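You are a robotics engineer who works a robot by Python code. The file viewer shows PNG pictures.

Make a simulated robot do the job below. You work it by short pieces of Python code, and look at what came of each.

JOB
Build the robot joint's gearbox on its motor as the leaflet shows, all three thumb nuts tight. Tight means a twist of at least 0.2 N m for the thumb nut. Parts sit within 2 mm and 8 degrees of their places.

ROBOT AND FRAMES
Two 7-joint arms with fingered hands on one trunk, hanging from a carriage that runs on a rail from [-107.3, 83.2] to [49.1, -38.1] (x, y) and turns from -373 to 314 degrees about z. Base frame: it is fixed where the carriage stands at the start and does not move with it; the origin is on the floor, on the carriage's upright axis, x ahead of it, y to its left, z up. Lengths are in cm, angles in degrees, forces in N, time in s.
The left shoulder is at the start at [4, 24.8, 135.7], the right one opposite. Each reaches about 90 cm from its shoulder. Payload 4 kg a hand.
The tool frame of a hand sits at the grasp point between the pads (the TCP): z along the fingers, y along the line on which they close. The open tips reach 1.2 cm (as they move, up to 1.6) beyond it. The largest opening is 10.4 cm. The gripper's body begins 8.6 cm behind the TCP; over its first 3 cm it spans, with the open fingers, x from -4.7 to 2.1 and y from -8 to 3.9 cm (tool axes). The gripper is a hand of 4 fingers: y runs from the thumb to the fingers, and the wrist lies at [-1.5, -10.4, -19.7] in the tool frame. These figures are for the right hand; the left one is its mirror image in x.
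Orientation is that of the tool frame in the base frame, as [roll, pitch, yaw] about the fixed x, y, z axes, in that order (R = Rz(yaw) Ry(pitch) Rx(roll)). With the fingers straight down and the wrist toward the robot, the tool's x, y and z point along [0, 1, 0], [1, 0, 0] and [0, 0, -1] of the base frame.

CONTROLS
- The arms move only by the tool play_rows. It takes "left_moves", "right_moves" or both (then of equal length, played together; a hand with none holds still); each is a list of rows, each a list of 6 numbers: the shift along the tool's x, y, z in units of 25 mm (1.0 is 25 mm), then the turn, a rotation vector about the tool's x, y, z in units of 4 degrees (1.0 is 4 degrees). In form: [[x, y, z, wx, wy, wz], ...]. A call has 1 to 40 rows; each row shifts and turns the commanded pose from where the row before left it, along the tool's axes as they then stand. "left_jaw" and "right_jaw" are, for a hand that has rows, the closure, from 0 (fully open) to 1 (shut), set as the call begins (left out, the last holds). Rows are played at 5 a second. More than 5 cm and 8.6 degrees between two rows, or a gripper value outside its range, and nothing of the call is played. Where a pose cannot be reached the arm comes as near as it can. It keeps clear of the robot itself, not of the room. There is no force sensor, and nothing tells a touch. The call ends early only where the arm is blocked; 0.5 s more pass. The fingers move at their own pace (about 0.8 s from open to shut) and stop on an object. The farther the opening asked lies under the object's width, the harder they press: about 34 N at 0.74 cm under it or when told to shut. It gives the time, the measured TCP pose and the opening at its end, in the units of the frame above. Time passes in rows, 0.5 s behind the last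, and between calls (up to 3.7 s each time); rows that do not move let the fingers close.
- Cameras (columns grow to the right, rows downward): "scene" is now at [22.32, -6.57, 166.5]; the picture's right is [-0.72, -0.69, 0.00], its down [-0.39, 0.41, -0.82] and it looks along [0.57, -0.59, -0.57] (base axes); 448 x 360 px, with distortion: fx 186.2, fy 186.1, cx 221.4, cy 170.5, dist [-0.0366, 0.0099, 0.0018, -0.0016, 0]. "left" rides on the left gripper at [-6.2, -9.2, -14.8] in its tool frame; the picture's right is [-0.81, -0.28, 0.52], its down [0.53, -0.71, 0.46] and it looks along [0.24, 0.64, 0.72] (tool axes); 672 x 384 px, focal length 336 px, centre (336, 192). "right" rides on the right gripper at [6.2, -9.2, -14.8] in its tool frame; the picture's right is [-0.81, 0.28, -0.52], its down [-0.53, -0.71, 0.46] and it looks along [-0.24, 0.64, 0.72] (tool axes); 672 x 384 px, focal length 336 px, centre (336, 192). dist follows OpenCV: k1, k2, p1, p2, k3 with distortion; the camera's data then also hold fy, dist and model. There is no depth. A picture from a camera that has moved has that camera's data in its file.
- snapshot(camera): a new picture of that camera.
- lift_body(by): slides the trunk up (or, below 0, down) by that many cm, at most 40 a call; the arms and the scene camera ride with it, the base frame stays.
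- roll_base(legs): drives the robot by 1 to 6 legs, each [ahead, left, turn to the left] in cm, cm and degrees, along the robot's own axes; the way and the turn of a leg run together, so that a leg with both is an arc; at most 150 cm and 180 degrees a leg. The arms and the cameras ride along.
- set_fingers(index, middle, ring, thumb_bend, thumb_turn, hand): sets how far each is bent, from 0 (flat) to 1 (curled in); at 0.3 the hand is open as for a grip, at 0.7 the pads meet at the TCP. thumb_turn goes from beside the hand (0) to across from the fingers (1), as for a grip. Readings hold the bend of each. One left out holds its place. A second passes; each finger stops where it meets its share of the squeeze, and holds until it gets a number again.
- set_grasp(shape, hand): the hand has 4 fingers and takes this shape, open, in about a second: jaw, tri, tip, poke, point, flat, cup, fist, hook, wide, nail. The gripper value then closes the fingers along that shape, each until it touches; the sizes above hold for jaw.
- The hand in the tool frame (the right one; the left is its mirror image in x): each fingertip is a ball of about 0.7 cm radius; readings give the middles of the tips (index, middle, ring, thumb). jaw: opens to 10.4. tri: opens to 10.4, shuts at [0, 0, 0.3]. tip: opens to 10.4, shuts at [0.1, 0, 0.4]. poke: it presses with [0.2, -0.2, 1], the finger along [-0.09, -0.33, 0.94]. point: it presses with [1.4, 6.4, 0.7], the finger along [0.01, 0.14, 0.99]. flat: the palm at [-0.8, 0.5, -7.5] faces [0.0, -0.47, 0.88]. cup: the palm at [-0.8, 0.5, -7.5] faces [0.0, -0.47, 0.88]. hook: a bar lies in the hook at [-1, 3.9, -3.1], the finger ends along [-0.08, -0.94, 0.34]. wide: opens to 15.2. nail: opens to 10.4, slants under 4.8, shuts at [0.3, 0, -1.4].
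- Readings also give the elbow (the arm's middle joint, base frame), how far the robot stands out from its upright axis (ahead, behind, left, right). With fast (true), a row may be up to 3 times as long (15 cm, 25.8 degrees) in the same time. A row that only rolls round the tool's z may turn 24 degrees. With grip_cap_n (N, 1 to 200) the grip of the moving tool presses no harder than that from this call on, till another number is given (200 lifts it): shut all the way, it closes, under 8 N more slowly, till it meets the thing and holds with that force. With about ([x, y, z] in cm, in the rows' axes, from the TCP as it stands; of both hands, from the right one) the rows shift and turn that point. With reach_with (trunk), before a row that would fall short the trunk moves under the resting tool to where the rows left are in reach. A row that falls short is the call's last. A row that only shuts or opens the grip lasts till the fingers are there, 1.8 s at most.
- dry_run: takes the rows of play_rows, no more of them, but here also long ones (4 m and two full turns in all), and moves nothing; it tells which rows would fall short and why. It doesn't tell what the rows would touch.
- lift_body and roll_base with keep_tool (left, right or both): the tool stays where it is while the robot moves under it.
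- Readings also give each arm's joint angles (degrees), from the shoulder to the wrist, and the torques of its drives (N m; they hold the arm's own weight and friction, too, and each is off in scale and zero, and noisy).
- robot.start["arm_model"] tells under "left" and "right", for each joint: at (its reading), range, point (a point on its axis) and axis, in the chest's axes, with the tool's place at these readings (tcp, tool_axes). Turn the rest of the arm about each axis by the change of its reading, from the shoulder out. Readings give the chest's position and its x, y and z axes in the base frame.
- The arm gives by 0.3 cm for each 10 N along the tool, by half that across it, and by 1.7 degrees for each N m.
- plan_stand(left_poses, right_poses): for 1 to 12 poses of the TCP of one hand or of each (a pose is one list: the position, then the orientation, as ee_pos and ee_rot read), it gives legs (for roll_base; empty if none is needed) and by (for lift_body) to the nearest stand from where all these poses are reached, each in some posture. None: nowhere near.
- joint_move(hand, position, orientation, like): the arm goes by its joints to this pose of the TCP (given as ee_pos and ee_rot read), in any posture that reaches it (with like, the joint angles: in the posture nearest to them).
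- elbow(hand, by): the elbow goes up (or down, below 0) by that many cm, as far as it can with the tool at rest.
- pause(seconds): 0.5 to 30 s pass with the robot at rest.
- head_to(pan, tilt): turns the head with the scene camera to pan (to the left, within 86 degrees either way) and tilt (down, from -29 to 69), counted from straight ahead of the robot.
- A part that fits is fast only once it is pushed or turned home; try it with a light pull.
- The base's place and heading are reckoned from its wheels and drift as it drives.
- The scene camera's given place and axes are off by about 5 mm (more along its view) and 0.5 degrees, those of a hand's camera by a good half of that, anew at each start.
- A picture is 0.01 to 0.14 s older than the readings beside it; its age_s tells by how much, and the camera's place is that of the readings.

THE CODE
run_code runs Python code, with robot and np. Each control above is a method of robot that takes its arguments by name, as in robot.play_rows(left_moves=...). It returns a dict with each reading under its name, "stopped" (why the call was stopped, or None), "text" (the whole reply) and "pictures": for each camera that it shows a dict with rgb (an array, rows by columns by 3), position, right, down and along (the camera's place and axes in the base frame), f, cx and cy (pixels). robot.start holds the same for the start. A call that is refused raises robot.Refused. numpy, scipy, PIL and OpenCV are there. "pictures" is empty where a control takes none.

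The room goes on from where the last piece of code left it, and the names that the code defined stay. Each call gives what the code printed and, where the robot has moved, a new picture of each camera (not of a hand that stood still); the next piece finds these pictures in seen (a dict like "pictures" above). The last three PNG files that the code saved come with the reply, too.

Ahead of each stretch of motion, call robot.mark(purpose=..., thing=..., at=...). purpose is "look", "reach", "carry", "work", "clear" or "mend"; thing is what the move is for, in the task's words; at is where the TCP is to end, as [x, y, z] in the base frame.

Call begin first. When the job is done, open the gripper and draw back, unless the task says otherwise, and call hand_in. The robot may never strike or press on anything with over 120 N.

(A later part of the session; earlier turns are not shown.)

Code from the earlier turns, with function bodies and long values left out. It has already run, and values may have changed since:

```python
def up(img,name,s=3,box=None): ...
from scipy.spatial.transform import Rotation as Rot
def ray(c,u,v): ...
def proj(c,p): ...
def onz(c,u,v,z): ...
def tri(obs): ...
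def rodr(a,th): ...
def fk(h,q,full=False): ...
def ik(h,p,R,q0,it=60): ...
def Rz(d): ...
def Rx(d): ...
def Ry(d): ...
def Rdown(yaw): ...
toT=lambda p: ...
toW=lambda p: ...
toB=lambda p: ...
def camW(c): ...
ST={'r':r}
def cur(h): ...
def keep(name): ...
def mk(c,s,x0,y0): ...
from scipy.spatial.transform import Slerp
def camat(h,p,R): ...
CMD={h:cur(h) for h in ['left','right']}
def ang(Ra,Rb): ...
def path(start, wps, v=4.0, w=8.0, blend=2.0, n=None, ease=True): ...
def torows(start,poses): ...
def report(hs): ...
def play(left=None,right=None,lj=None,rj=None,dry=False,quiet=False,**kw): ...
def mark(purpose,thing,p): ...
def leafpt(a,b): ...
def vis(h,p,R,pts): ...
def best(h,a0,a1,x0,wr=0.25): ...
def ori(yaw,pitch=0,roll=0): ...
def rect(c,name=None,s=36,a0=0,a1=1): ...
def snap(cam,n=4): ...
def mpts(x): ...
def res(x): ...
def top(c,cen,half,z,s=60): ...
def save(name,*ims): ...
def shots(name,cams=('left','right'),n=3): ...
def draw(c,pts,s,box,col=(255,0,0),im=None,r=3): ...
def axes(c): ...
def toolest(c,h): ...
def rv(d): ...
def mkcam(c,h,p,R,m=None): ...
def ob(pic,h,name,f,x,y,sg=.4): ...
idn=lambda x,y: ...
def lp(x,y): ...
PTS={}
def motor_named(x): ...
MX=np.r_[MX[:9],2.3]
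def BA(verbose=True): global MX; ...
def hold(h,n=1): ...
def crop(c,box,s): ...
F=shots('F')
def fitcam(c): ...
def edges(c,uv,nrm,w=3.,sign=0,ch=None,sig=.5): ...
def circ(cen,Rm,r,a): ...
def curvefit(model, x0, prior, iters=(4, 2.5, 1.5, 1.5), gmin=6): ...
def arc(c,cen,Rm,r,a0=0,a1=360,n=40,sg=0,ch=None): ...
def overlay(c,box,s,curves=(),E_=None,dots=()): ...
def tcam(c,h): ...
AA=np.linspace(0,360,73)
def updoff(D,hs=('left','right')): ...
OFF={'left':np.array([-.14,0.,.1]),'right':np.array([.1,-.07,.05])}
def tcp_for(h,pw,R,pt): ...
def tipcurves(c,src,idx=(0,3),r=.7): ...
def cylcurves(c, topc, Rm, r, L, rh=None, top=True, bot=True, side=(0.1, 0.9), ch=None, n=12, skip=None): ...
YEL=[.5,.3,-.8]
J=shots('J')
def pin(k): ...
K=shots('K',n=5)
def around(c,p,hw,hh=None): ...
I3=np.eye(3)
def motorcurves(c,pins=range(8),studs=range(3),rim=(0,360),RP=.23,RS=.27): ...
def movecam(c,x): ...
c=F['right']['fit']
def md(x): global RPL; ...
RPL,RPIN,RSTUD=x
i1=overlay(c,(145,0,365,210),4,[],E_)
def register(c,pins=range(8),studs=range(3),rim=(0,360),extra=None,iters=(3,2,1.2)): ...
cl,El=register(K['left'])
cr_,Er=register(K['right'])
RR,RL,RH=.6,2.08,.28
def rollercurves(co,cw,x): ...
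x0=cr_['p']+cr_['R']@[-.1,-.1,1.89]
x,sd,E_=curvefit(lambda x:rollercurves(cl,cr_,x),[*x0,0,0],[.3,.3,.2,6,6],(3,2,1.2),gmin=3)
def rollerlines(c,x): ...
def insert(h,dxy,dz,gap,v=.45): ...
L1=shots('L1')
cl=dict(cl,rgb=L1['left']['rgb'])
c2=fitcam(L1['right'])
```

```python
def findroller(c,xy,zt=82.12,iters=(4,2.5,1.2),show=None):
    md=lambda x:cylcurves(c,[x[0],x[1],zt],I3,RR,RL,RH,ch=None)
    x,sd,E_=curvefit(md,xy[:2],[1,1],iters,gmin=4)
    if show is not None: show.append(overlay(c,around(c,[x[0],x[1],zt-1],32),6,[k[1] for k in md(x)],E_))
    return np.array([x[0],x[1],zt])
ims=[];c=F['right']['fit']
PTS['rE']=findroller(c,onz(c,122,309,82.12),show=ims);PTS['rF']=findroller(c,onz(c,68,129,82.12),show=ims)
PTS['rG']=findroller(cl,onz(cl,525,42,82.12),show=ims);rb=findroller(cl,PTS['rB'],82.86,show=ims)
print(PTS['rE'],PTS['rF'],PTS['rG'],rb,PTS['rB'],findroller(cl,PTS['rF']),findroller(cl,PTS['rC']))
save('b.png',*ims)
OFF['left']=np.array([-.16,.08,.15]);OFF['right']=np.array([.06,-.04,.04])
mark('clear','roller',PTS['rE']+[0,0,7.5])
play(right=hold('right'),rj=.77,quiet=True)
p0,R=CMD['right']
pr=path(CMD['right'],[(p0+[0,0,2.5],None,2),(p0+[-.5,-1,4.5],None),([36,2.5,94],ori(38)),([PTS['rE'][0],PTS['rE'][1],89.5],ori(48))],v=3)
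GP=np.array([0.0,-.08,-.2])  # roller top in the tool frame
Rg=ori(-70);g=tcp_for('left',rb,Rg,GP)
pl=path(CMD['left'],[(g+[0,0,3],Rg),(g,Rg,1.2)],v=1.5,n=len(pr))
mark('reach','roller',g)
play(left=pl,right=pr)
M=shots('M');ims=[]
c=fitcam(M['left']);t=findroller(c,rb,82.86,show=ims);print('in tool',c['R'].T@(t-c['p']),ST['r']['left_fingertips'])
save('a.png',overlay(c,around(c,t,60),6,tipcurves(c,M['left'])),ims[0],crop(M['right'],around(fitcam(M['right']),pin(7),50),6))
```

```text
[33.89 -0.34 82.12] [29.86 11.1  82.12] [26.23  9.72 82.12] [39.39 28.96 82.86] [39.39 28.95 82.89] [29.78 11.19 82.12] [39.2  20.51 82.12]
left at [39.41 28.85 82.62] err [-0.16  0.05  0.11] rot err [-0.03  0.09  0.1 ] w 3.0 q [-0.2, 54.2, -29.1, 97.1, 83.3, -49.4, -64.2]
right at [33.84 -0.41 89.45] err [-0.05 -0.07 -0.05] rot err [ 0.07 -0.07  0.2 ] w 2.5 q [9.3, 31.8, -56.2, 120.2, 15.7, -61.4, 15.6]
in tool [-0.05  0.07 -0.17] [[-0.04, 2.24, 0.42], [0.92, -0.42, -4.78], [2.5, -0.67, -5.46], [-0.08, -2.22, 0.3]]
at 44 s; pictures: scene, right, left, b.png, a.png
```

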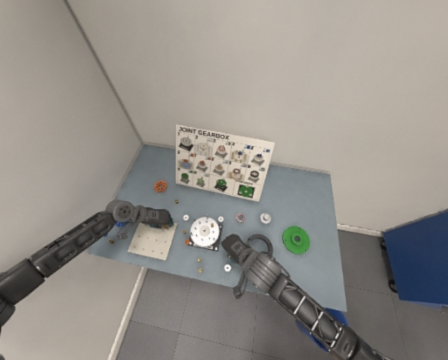

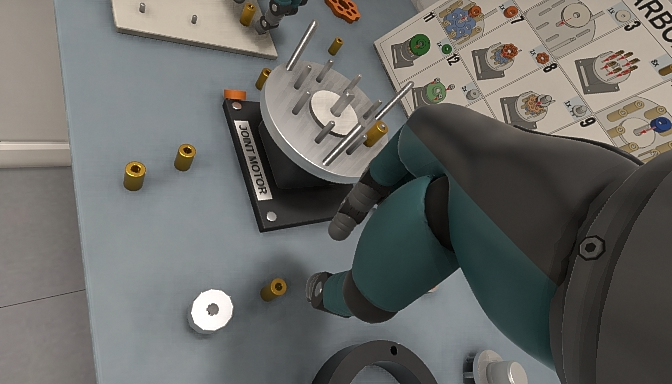

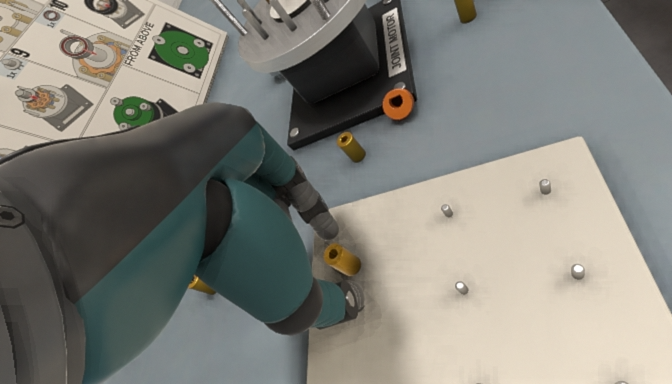

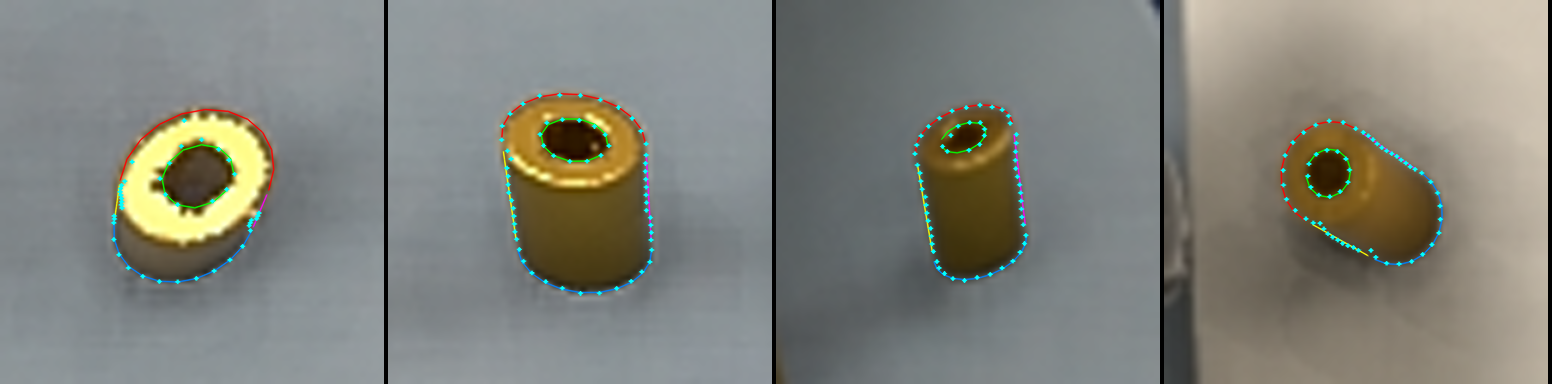

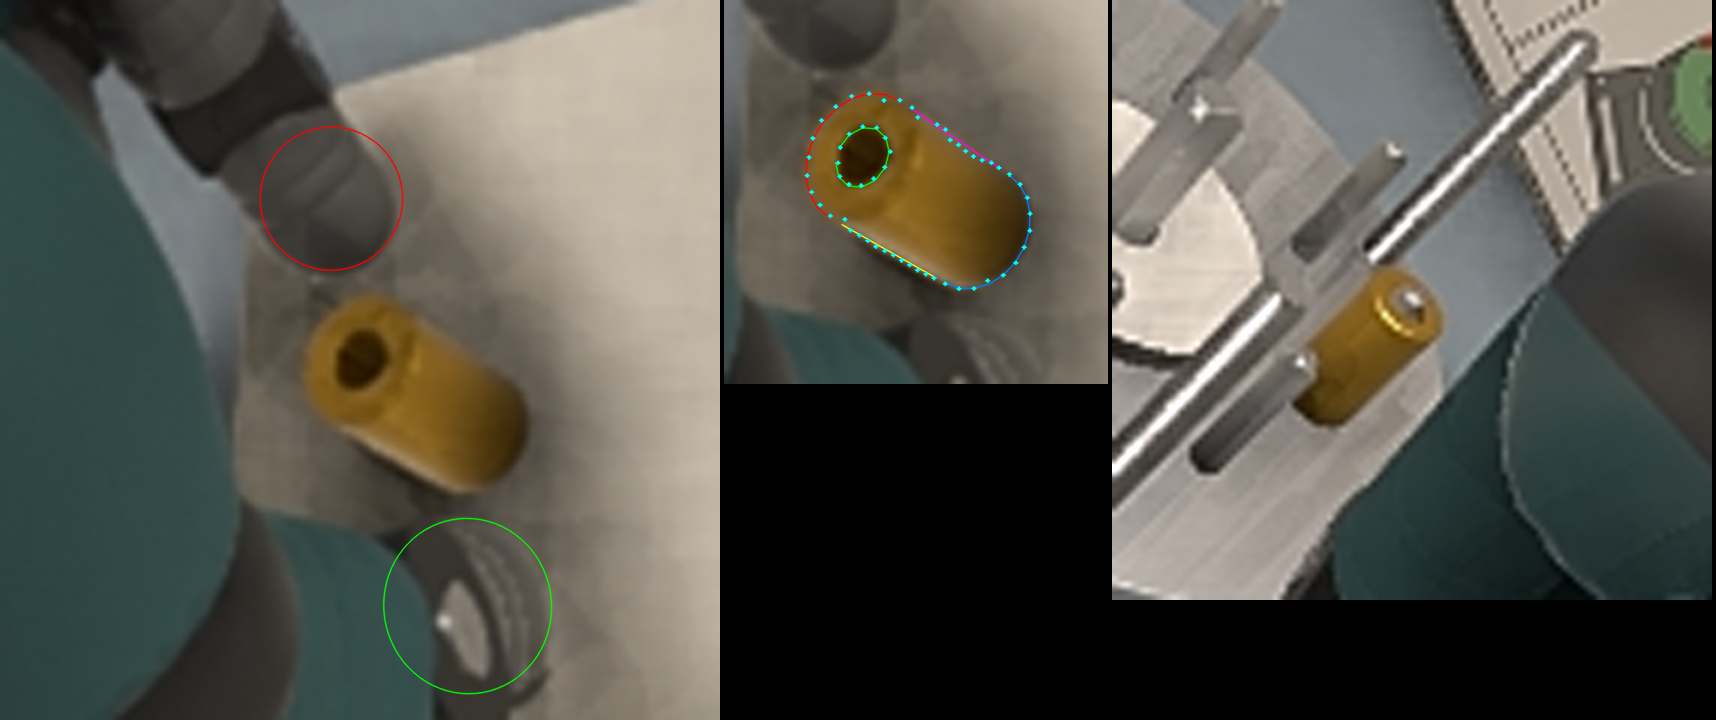

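```python
OTH={'left':'right','right':'left'}
def carry_roller(h,k,yaw,tp,via=None):
    play(**{h:hold(h),h[0]+'j':1},grip_cap_n=7,quiet=True);print('w',ST['r'][h+'_gripper_width'],ST['r'][h+'_fingertips'])
    Rg=ori(yaw);g=tcp_for(h,pin(k)+[0,0,.65],Rg,[tp[0],-.08,tp[2]+RL]);p0,R=CMD[h]
    mark('carry','roller',g-[0,0,2.1])
    d=g-p0;d[2]=0;u=d/np.linalg.norm(d);sl=Slerp([0,1],Rot.from_matrix([R,Rg]))
    wps=[(p0+[0,0,2.2],R,1.2)]+(via or [([p0[0],p0[1],91],sl(.25).as_matrix()),(np.r_[(p0+u*min(3,.3*np.linalg.norm(d)))[:2],95],sl(.5).as_matrix())])+[([g[0],g[1],95.3],Rg),(g,Rg,1.5)]
    play(**{h:path(CMD[h],wps,v=3.5)})
def measure_roller(h,k,tp,name,free=range(8)):
    D=shots(name,n=5);o=OTH[h]
    ex=lambda cc:sum([cylcurves(cc,pin(j)-[0,0,MX[4]-RL],I3,RR,RL,n=6) for j in DONE],[])
    fr_=[j for j in range(8) if j not in DONE]
    co,Eo=register(D[o],fr_,extra=ex);cw,Ew=register(D[h],fr_,extra=ex)
    x0=cw['p']+cw['R']@[tp[0],-.08,tp[2]+RL]
    x,sd,E_=curvefit(lambda x:rollercurves(co,cw,x),[*x0,0,0],[.3,.3,.2,6,6],(3,2,1.2),gmin=3);d=x[:3]-pin(k)
    print('tilt',x[3:],'sd',sd,'vs pin',d,'tool',cw['R'].T@(x[:3]-cw['p']))
    save('a.png',overlay(co,around(co,pin(k)+[0,0,.7],40),8,rollerlines(co,x)+[circ(pin(k),I3,.25,AA)],E_[:3]+Eo),overlay(cw,around(cw,pin(k)+[0,0,.7],40),8,rollerlines(cw,x),E_[3:]+Ew))
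    return d,x,co,cw
DONE=[7];tp=np.array([-.05,.07,-.17])
carry_roller('left',0,-72,tp)
d,x,co,cw=measure_roller('left',0,tp,'N')
```

```text
w 0.67 [[-0.11, 0.87, 0.41], [0.93, -0.39, -5.02], [2.51, -0.71, -5.87], [0.01, -1.38, 0.3]]
left at [43.77 11.09 92.09] err [-0.08  0.13 -0.03] rot err [ 0.1   0.03 -0.2 ] w 0.44 q [18.8, 39.1, -41.0, 107.2, 61.2, -62.5, -33.8]
reg right [ 0.05 -0.   -0.02  0.06  0.04 -0.18] inl 241 / 306 off [ 0.05 -0.14  0.01]
reg left [-0.02 -0.01  0.02  0.02  0.11  0.05] inl 261 / 306 off [-0.12  0.13  0.01]
tilt [ 2.04 -1.82] sd [0.03 0.02 0.02 1.09 1.36] vs pin [0.03 0.22 0.55] tool [-0.01 -0.24  1.87]
at 48 s; pictures: scene, left, a.png
```

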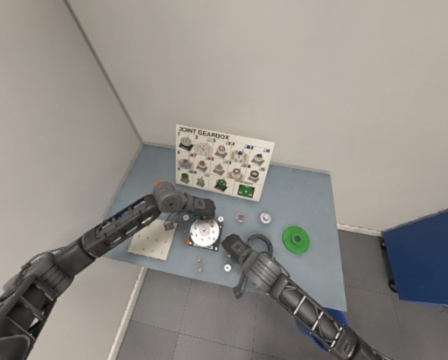

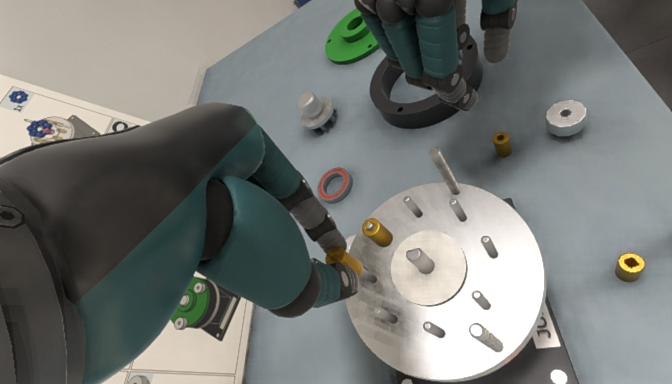

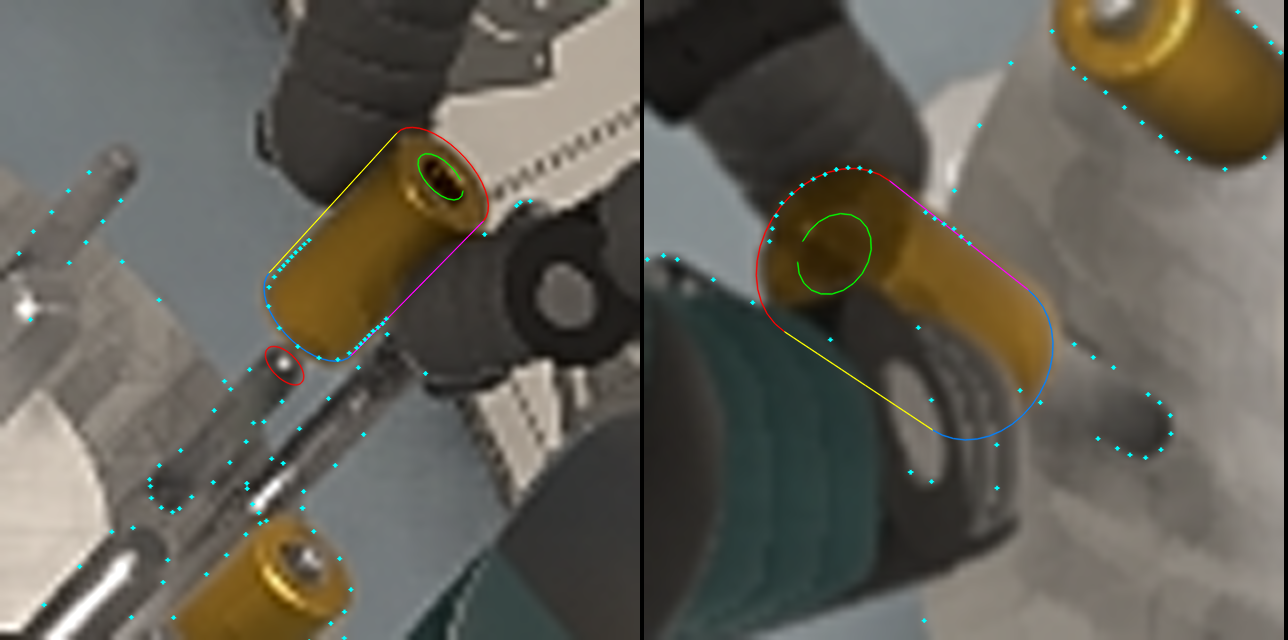

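```python
def push_roller(h,k,d,co,cw,depth=1.45):
    play(**{h:insert(h,-d[:2],d[2]+depth,d[2])})
    D=shots('tmp');o=OTH[h];c1=dict(co,rgb=D[o]['rgb']);c2=fitcam(D[h])
    x=np.r_[pin(k)-[0,0,depth],0,0]
    save('a.png',overlay(c1,around(c1,pin(k),35),7,rollerlines(c1,x)),overlay(c2,around(c2,pin(k),35),7,rollerlines(c2,x)))
push_roller('left',0,d,co,cw)
```

```text
left at [43.9  10.93 90.46] err [0.08 0.19 0.35] rot err [ 0.03 -0.1  -0.1 ] w 0.79 q [18.2, 38.1, -41.9, 105.1, 60.5, -60.8, -35.2]
at 51 s; pictures: scene, left, a.png
```

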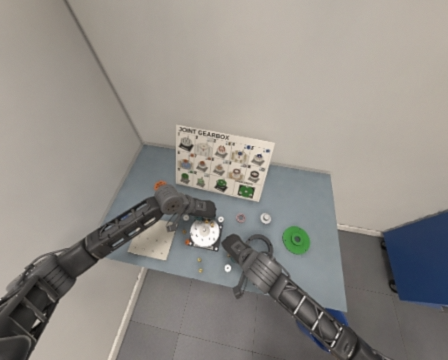

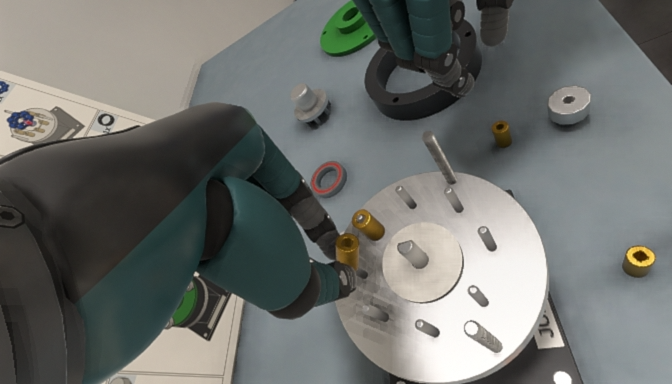

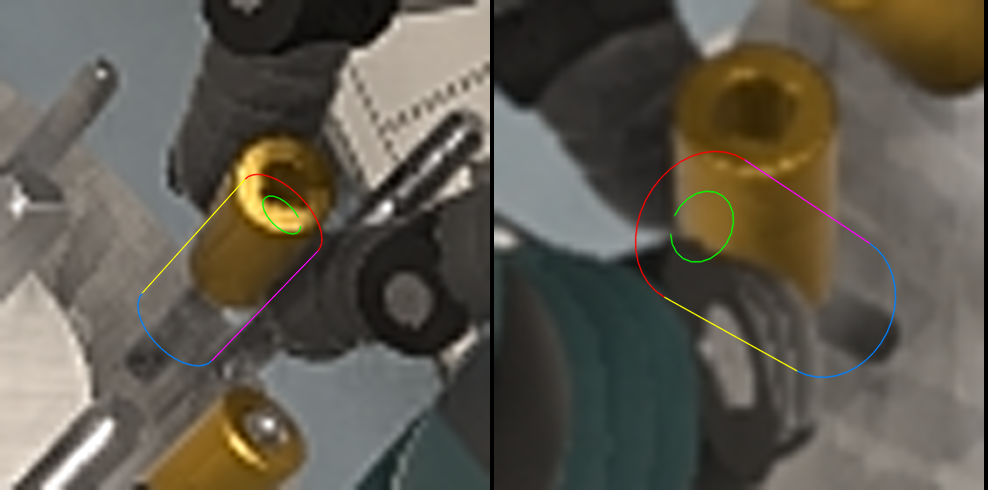

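```python
O=shots('O',n=6);print(ST['r']['left_fingertips'])
ex=lambda cc:sum([cylcurves(cc,pin(j)-[0,0,MX[4]-RL],I3,RR,RL,n=6) for j in DONE],[])
cw2,Ew=register(O['left'],range(1,7),extra=ex);co2=dict(co,rgb=O['right']['rgb'])
print('moved',cw2['p']-cw['p'],np.degrees(Rot.from_matrix(cw2['R']@cw['R'].T).as_rotvec()))
bo=around(co,pin(0),35);bw=around(fitcam(O['left']),pin(0),35)
t=tri([mk(co2,7,*bo[:2])(285,184),mk(cw2,7,*bw[:2])(756-494,106)]);print(t)
def full(x):
    Rm=rv([x[3],x[4],0]);tp=x[:3]+Rm[:,2]*RL
    return cylcurves(co2,tp,Rm,RR,RL,RH,n=10)+cylcurves(cw2,tp,Rm,RR,RL,RH,bot=False,side=(.1,.45),n=10)
x,sd,E_=curvefit(full,[*(t[0]-rv([12,-28,0])[:,2]*RL),12,-28],[.3,.3,.3,20,20],(4,3,2,1.2),gmin=3);print(x,sd,x[:3]-pin(0))
Rm=rv([x[3],x[4],0]);print('axis in tool',cw2['R'].T@Rm[:,2],'bottom',cw2['R'].T@(x[:3]-cw2['p']))
save('a.png',overlay(co2,bo,10,rollerlines(co2,x)+[circ(pin(0),I3,.25,AA)],E_[:5]),overlay(cw2,bw,10,rollerlines(cw2,x)+[circ(pin(0),I3,.25,AA)],E_[5:]))
```

```text
[[-0.17, 0.76, 0.3], [0.82, -0.23, -5.7], [2.53, -0.29, -6.41], [-0.01, -1.05, 0.21]]
reg left [ 0.01 -0.06  0.02  0.11  0.13  0.01] inl 227 / 285 off [0.04 0.16 0.39]
moved [ 0.14 -0.2  -1.63] [ 0.06 -0.09 -0.01]
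(array([42.61, 10.64, 91.25]), [0.01, 0.01])
[ 43.63  11.14  89.47  14.31 -29.34] [0.02 0.02 0.01 0.69 0.54] [ 0.03  0.03 -0.23]
axis in tool [-0.53  0.07 -0.84] bottom [-0.14 -0.29  1.03]
at 51 s; pictures: a.png
```

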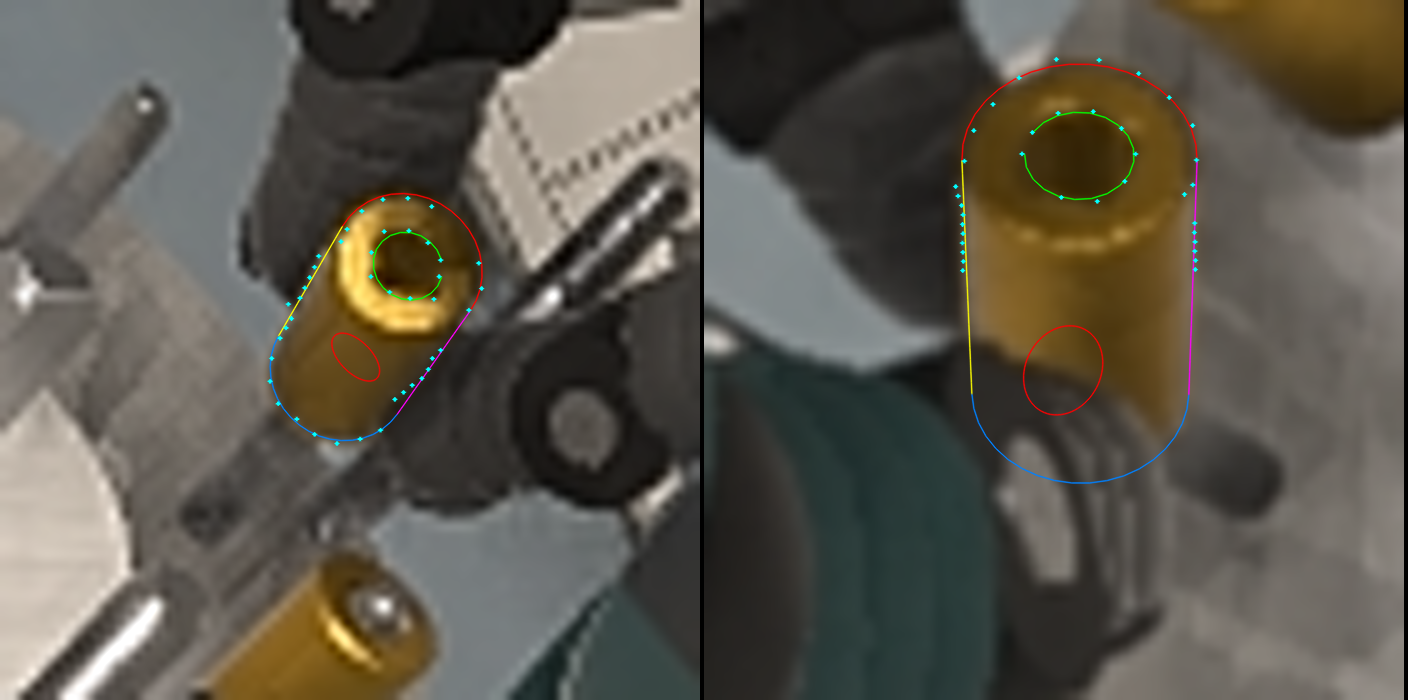

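```python
p0,R=CMD['left'];mark('mend','roller',p0+[.55,.16,.23])
pl=path(CMD['left'],[(p0+[.16,.03,.27],None,.15),(p0+[.4,.11,.27],None,.12),(p0+[.55,.16,.2],None,.12)],blend=.6)
play(left=pl);print(ST['r']['left_fingertips'])
O=shots('O2',n=5)
cw2,Ew=register(O['left'],range(1,7),extra=ex);co2=dict(co,rgb=O['right']['rgb'])
save('a.png',overlay(co2,bo,10,[circ(pin(0),I3,.25,AA)]),overlay(cw2,bw,10,[circ(pin(0),I3,.25,AA)]))
```

```text
left at [44.41 11.02 90.42] err [0.05 0.12 0.11] rot err [ 0.03 -0.1  -0.2 ] w 0.64 q [18.9, 37.9, -41.8, 104.1, 61.1, -61.0, -35.9]
[[-0.23, 0.28, 0.23], [0.82, -0.23, -5.7], [2.53, -0.29, -6.41], [0.03, -0.64, 0.13]]
reg left [ 0.01  0.    0.    0.18  0.09 -0.02] inl 242 / 288 off [0.02 0.11 0.18]
at 53 s; pictures: scene, left, a.png
```

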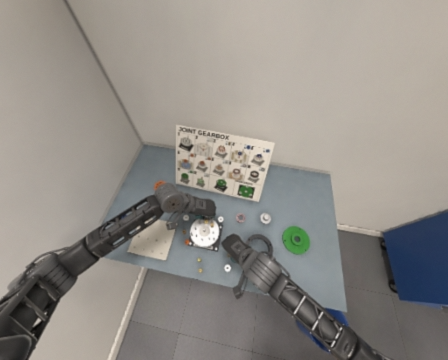

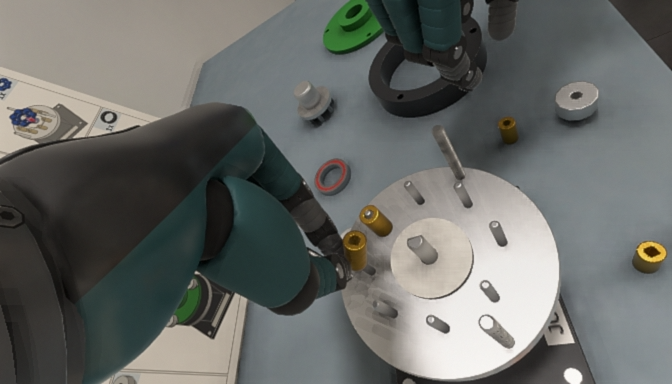

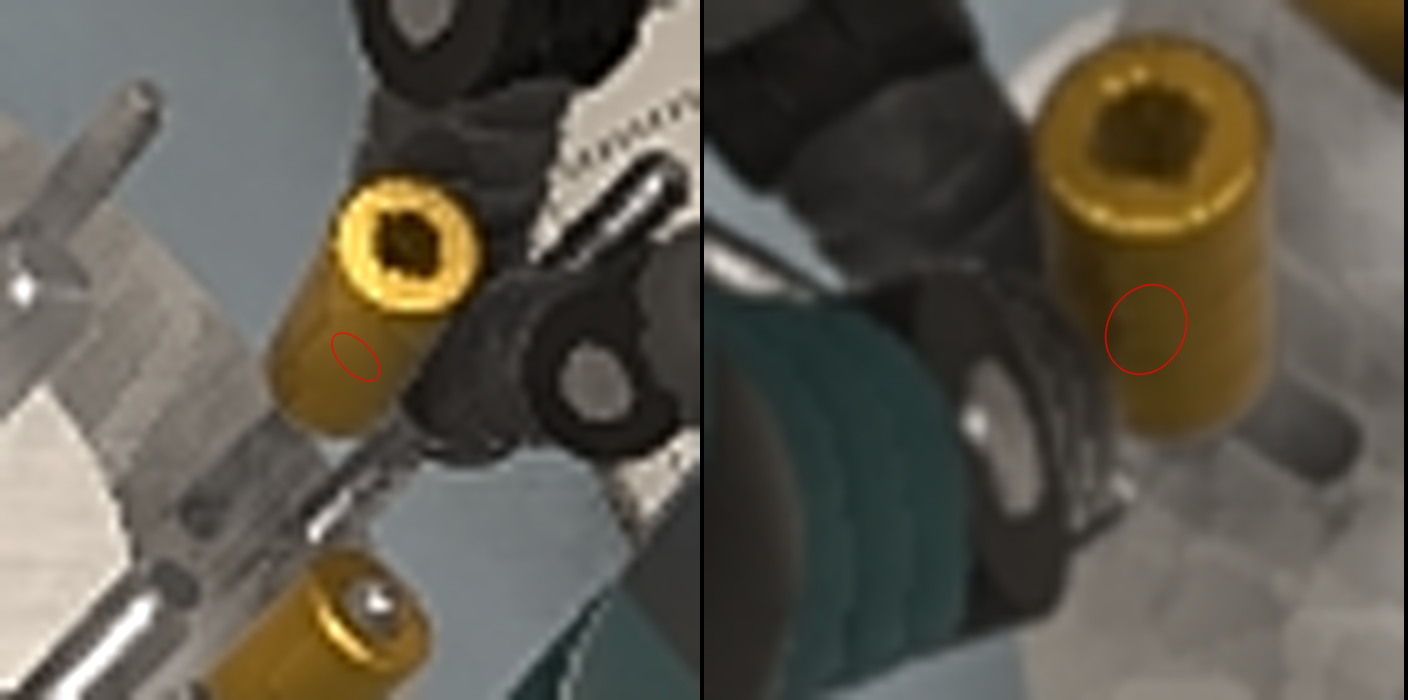

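```python
t=tri([mk(co2,10,*bo[:2])(407,243),mk(cw2,10,*bw[:2])(1150-704,133)]);print(t)
def full(x):
    Rm=rv([x[3],x[4],0]);tp=x[:3]+Rm[:,2]*RL
    return cylcurves(co2,tp,Rm,RR,RL,RH,n=10)+cylcurves(cw2,tp,Rm,RR,RL,RH,side=(.1,.9),n=10)
x,sd,E_=curvefit(full,[*(t[0]-rv([12,-28,0])[:,2]*RL),12,-28],[.3,.3,.3,20,20],(4,3,2,1.2),gmin=3);print(x,sd,x[:3]-pin(0))
Rm=rv([x[3],x[4],0]);a=cw2['R'].T@Rm[:,2];b=cw2['R'].T@(x[:3]-cw2['p']);print('axis in tool',a,'bottom',b)
for j in (0,3):
    v=O['left']['tips'][j]-b;print(j,'axial',v@a,'radial',np.linalg.norm(v-(v@a)*a))
print('stud in tool',cw2['R'].T@(PTS['st0']-cw2['p']))
save('a.png',overlay(co2,around(co2,pin(0)+[0,0,1],60),6,rollerlines(co2,x)+tipcurves(co2,dict(O['left'],fit=cw2))),overlay(cw2,bw,10,rollerlines(cw2,x)))
```

```text
(array([42.67, 10.81, 91.3 ]), [0.02, 0.02])
[ 43.63  11.18  89.48  11.69 -27.18] [0.01 0.02 0.01 0.65 0.45] [ 0.02  0.08 -0.23]
axis in tool [-0.49  0.04 -0.87] bottom [-0.67 -0.39  1.01]
0 axial 0.4967081749502376 radial 1.0044327219794538
3 axial 0.41469371084011575 radial 1.0784718615717406
stud in tool [ 0.77  0.12 -1.59]
at 53 s; pictures: a.png
```

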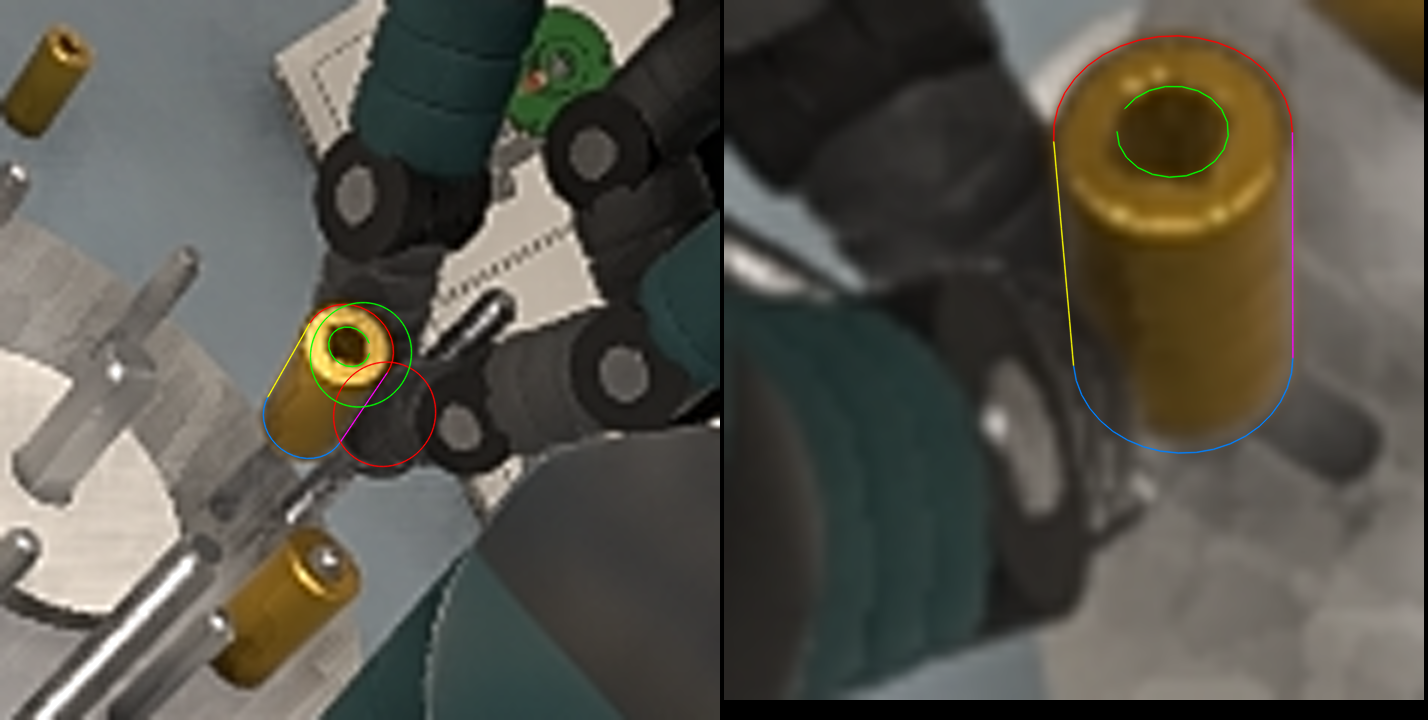

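```python
play(left=hold('left'),lj=.77);print(ST['r']['left_fingertips'])
O=shots('O3',n=5)
cw2,Ew=register(O['left'],range(1,7),extra=ex);co2=dict(co,rgb=O['right']['rgb'])
save('a.png',overlay(co2,bo,8,rollerlines(co2,x)),overlay(cw2,bw,8,rollerlines(cw2,x)))
```

```text
left at [44.24 11.03 90.27] err [-0.13  0.13 -0.04] rot err [ 0.06  0.13 -0.2 ] w 2.53 q [18.7, 37.9, -41.8, 104.1, 61.1, -61.0, -35.9]
[[0.01, 1.98, 0.36], [0.98, -0.37, -4.86], [2.44, -0.69, -5.53], [0.01, -1.99, 0.3]]
reg left [-0.02 -0.02  0.04  0.12  0.1   0.  ] inl 240 / 288 off [-0.17  0.1   0.04]
at 54 s; pictures: scene, left, a.png
```

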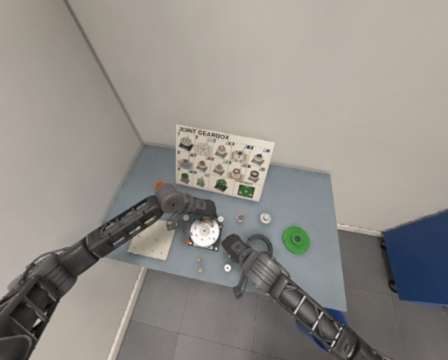

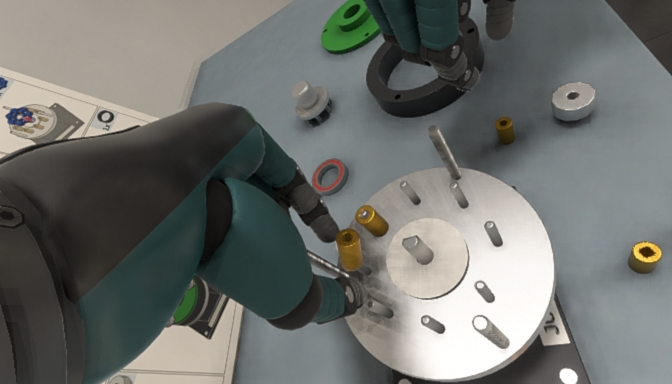

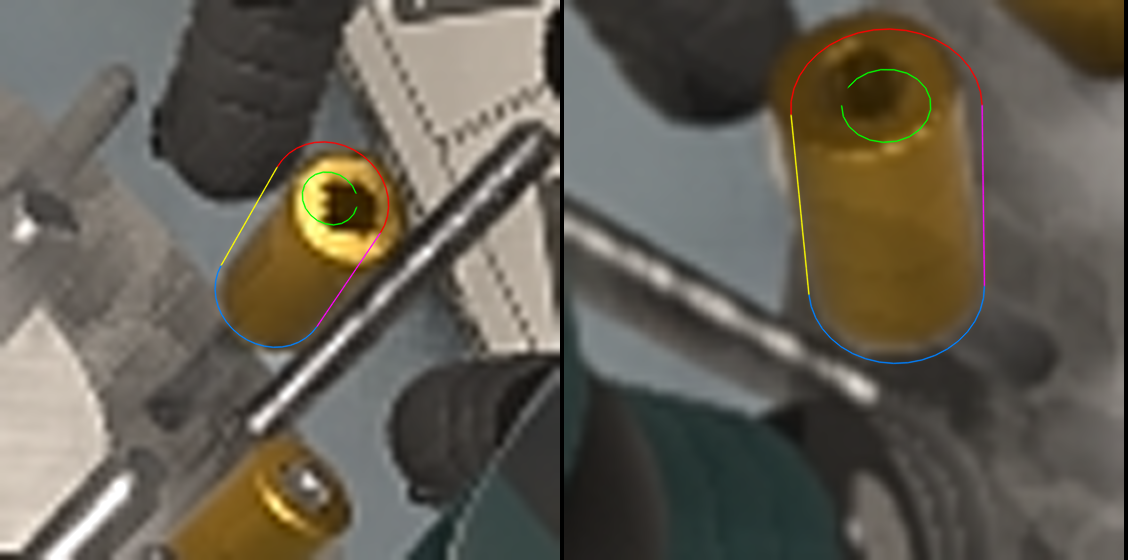

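```python
t=tri([mk(co2,8,*bo[:2])(347,206),mk(cw2,8,*bw[:2])(868-564,88)]);print(t)
x,sd,E_=curvefit(full,[*(t[0]-rv([16,-25,0])[:,2]*RL),16,-25],[.3,.3,.3,20,20],(4,3,2,1.2),gmin=3);print(x,sd,x[:3]-pin(0))
Rm=rv([x[3],x[4],0]);gp=x[:3]+Rm[:,2]*1.45
PC=np.array([-.04,-.15,.33])
dv=gp-(cw2['p']+cw2['R']@PC);print('shift',dv,cw2['R'].T@dv)
p0,R=CMD['left']
pl=path(CMD['left'],[(p0+dv*[.3,.6,.9],None,.4),(p0+dv,None,.4)],blend=1)
play(left=pl)
O=shots('O4',n=5)
cw2,Ew=register(O['left'],range(1,7),extra=ex);co2=dict(co,rgb=O['right']['rgb'])
print('grip point in tool',cw2['R'].T@(gp-cw2['p']),ST['r']['left_fingertips'])
save('a.png',overlay(co2,bo,8,rollerlines(co2,x)+tipcurves(co2,dict(O['left'],fit=cw2))),overlay(cw2,around(cw2,gp,40),8,rollerlines(cw2,x)+tipcurves(cw2,dict(O['left'],fit=cw2))))
```

```text
(array([42.8 , 10.65, 91.34]), [0.01, 0.01])
[ 43.64  11.13  89.45  15.75 -23.07] [0.01 0.01 0.01 0.53 0.36] [ 0.03  0.03 -0.26]
shift [-1.03 -0.39  0.7 ] [-1.1   0.05 -0.7 ]
left at [43.15 10.6  91.05] err [-0.18  0.08  0.03] rot err [ 0.1   0.03 -0.2 ] w 2.42 q [17.9, 38.6, -41.9, 107.0, 60.0, -61.4, -33.7]
reg left [-0.   -0.1  -0.01  0.1   0.03  0.03] inl 224 / 281 off [-0.2   0.06  0.08]
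grip point in tool [ 0.   -0.18  0.37] [[0.06, 1.93, 0.37], [0.98, -0.37, -4.86], [2.44, -0.69, -5.53], [0.01, -1.99, 0.3]]
at 55 s; pictures: scene, left, a.png
```

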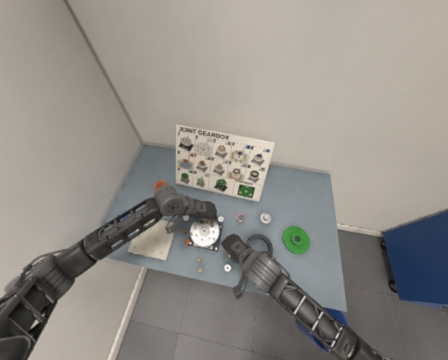

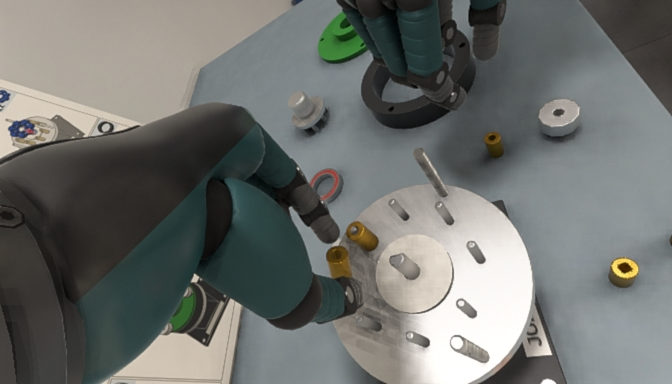

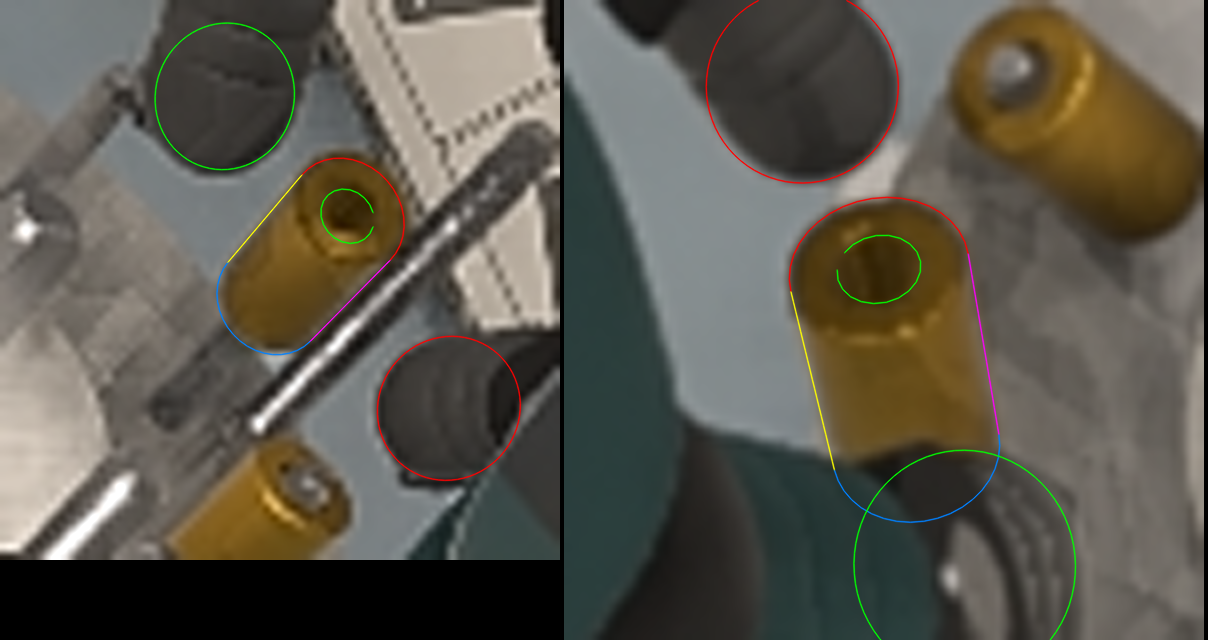

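```python
play(left=hold('left'),lj=1,grip_cap_n=4,quiet=True);print(ST['r']['left_fingertips'])
p0,R=CMD['left'];w=Rot.from_matrix(Rm).as_rotvec();piv=np.r_[pin(0)[:2],x[2]]
wps=[(p0+piv+Rot.from_rotvec(w*(1-s)).apply([0,0,1.45])-gp-[0,0,.1*s],None,.15) for s in (.33,.66,1.)]
play(left=path(CMD['left'],wps,blend=.5));print(ST['r']['left_fingertips'])
O=shots('O5',n=5)
cw2,Ew=register(O['left'],range(1,7),extra=ex);co2=dict(co,rgb=O['right']['rgb'])
xx=np.r_[piv,0,0]
save('a.png',overlay(co2,bo,8,rollerlines(co2,xx)),overlay(cw2,around(cw2,gp,40),8,rollerlines(cw2,xx)))
```

```text
[[-0.06, 0.95, 0.36], [0.89, -0.43, -5.21], [2.51, -0.79, -6.03], [-0.01, -1.24, 0.22]]
left at [43.8  11.07 91.02] err [-0.06  0.2  -0.07] rot err [ 0.06  0.13 -0.2 ] w 0.87 q [18.5, 38.5, -41.6, 105.8, 61.0, -61.5, -34.7]
[[-0.13, 1.09, 0.39], [0.91, -0.33, -5.41], [2.46, -0.61, -6.24], [0.04, -1.26, 0.31]]
reg left [ 0.02 -0.07  0.01  0.08  0.05 -0.  ] inl 234 / 287 off [-0.11  0.1   0.01]
at 59 s; pictures: scene, left, a.png
```

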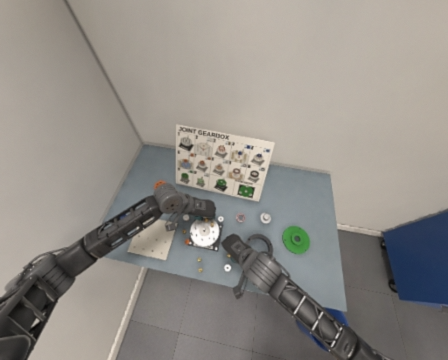

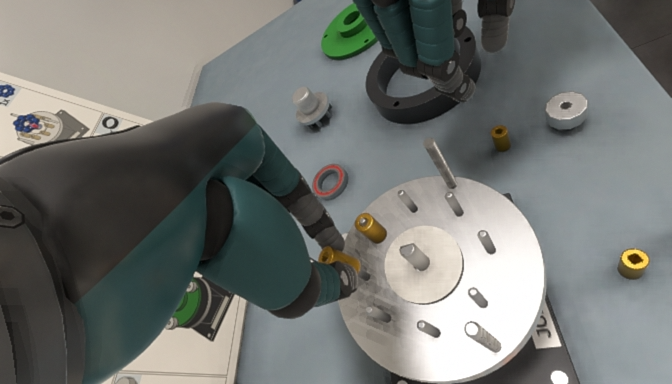

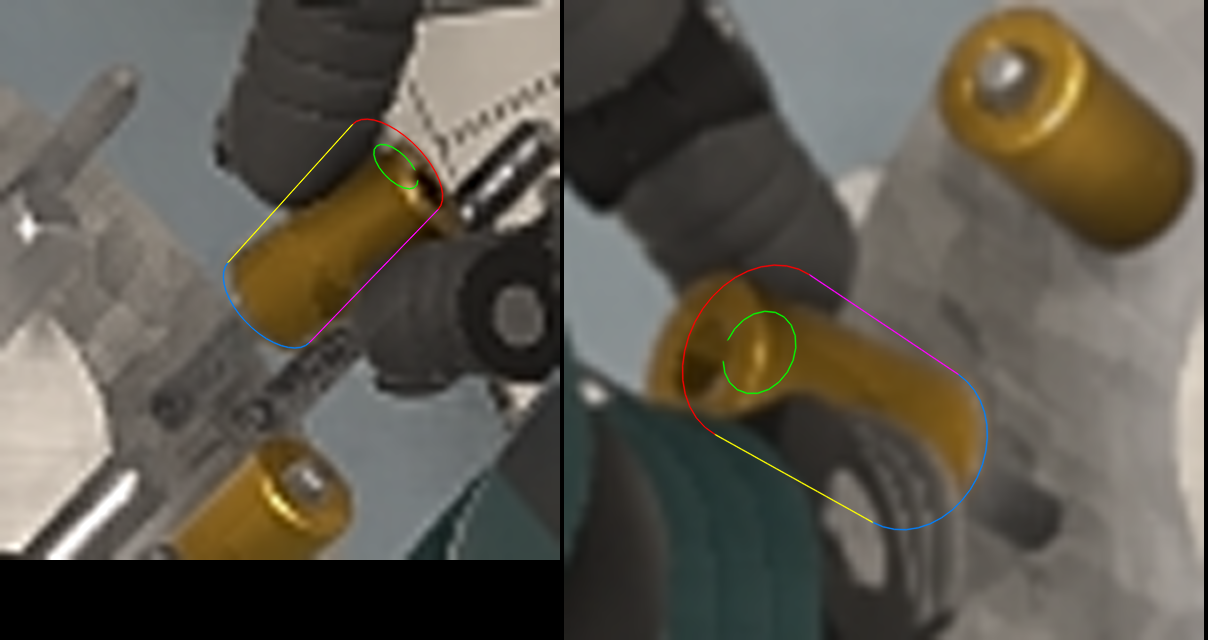

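```python
def fitheld(co,cw,x0):
    def md(x):
        Rm=rv([x[3],x[4],0]);tp=x[:3]+Rm[:,2]*RL
        return rollercurves(co,cw,x)+[arc(cw,tp,Rm,RH,0,330,10)]
    return curvefit(md,x0,[.3,.3,.2,10,10],(3,2,1.2),gmin=3)
x,sd,E_=fitheld(co2,cw2,np.r_[piv,0,12]);print(x,sd,x[:3]-pin(0))
Rm=rv([x[3],x[4],0]);a=cw2['R'].T@Rm[:,2];b=cw2['R'].T@(x[:3]-cw2['p']);print('axis in tool',a,'bottom',b,'at pinch',b+a*(0.35-b[2])/a[2])
save('a.png',overlay(co2,bo,8,rollerlines(co2,x),E_[:3]),overlay(cw2,around(cw2,gp,40),8,rollerlines(cw2,x),E_[3:]))
```

```text
[43.62 11.21 89.29  7.89 16.82] [0.03 0.02 0.02 0.95 1.21] [ 0.01  0.1  -0.42]
axis in tool [ 0.23  0.21 -0.95] bottom [-0.04 -0.26  1.8 ] at pinch [0.31 0.07 0.35]
at 59 s; pictures: a.png
```

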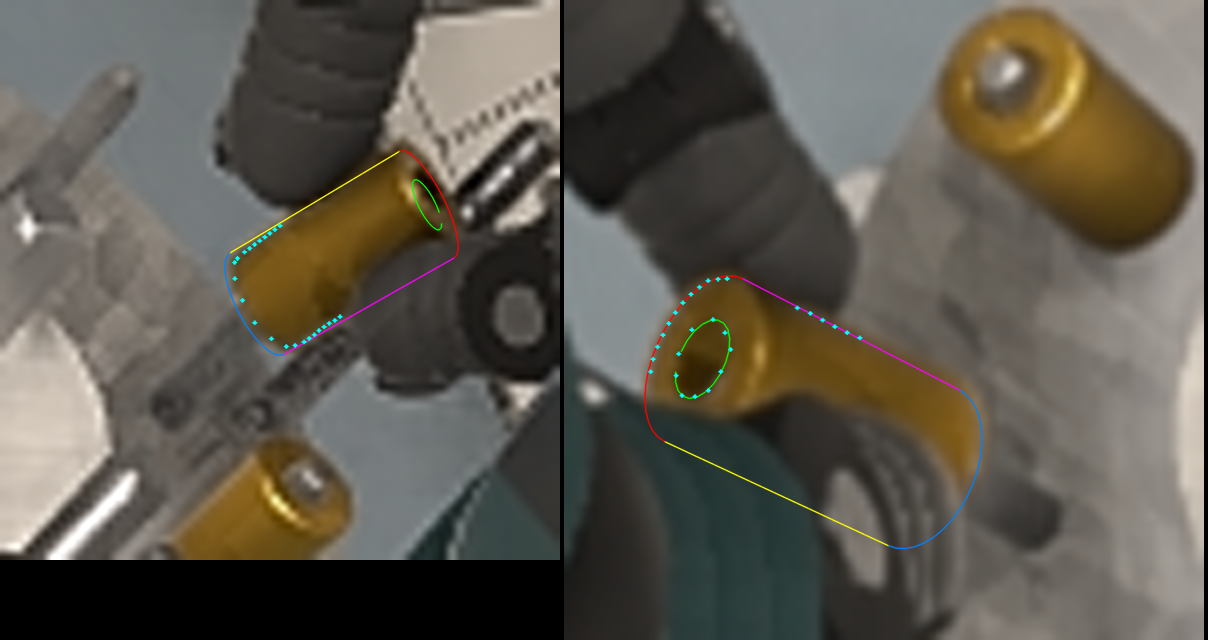

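```python
p0,R=CMD['left']
play(left=path(CMD['left'],[(p0+R@[-.3,-.3,.05],None,.25)]),quiet=True)
play(left=hold('left'),lj=.8)
O=shots('O6',n=3)
cw2=fitcam(O['left']);co2=dict(co,rgb=O['right']['rgb'])
save('a.png',overlay(co2,bo,8),overlay(cw2,around(cw2,gp,40),8))
```

```text
left at [43.52 11.22 91.03] err [ 0.03  0.15 -0.01] rot err [ 0.06  0.13 -0.2 ] w 2.07 q [18.0, 39.2, -41.5, 106.6, 61.0, -61.3, -34.6]
at 61 s; pictures: scene, left, a.png
```

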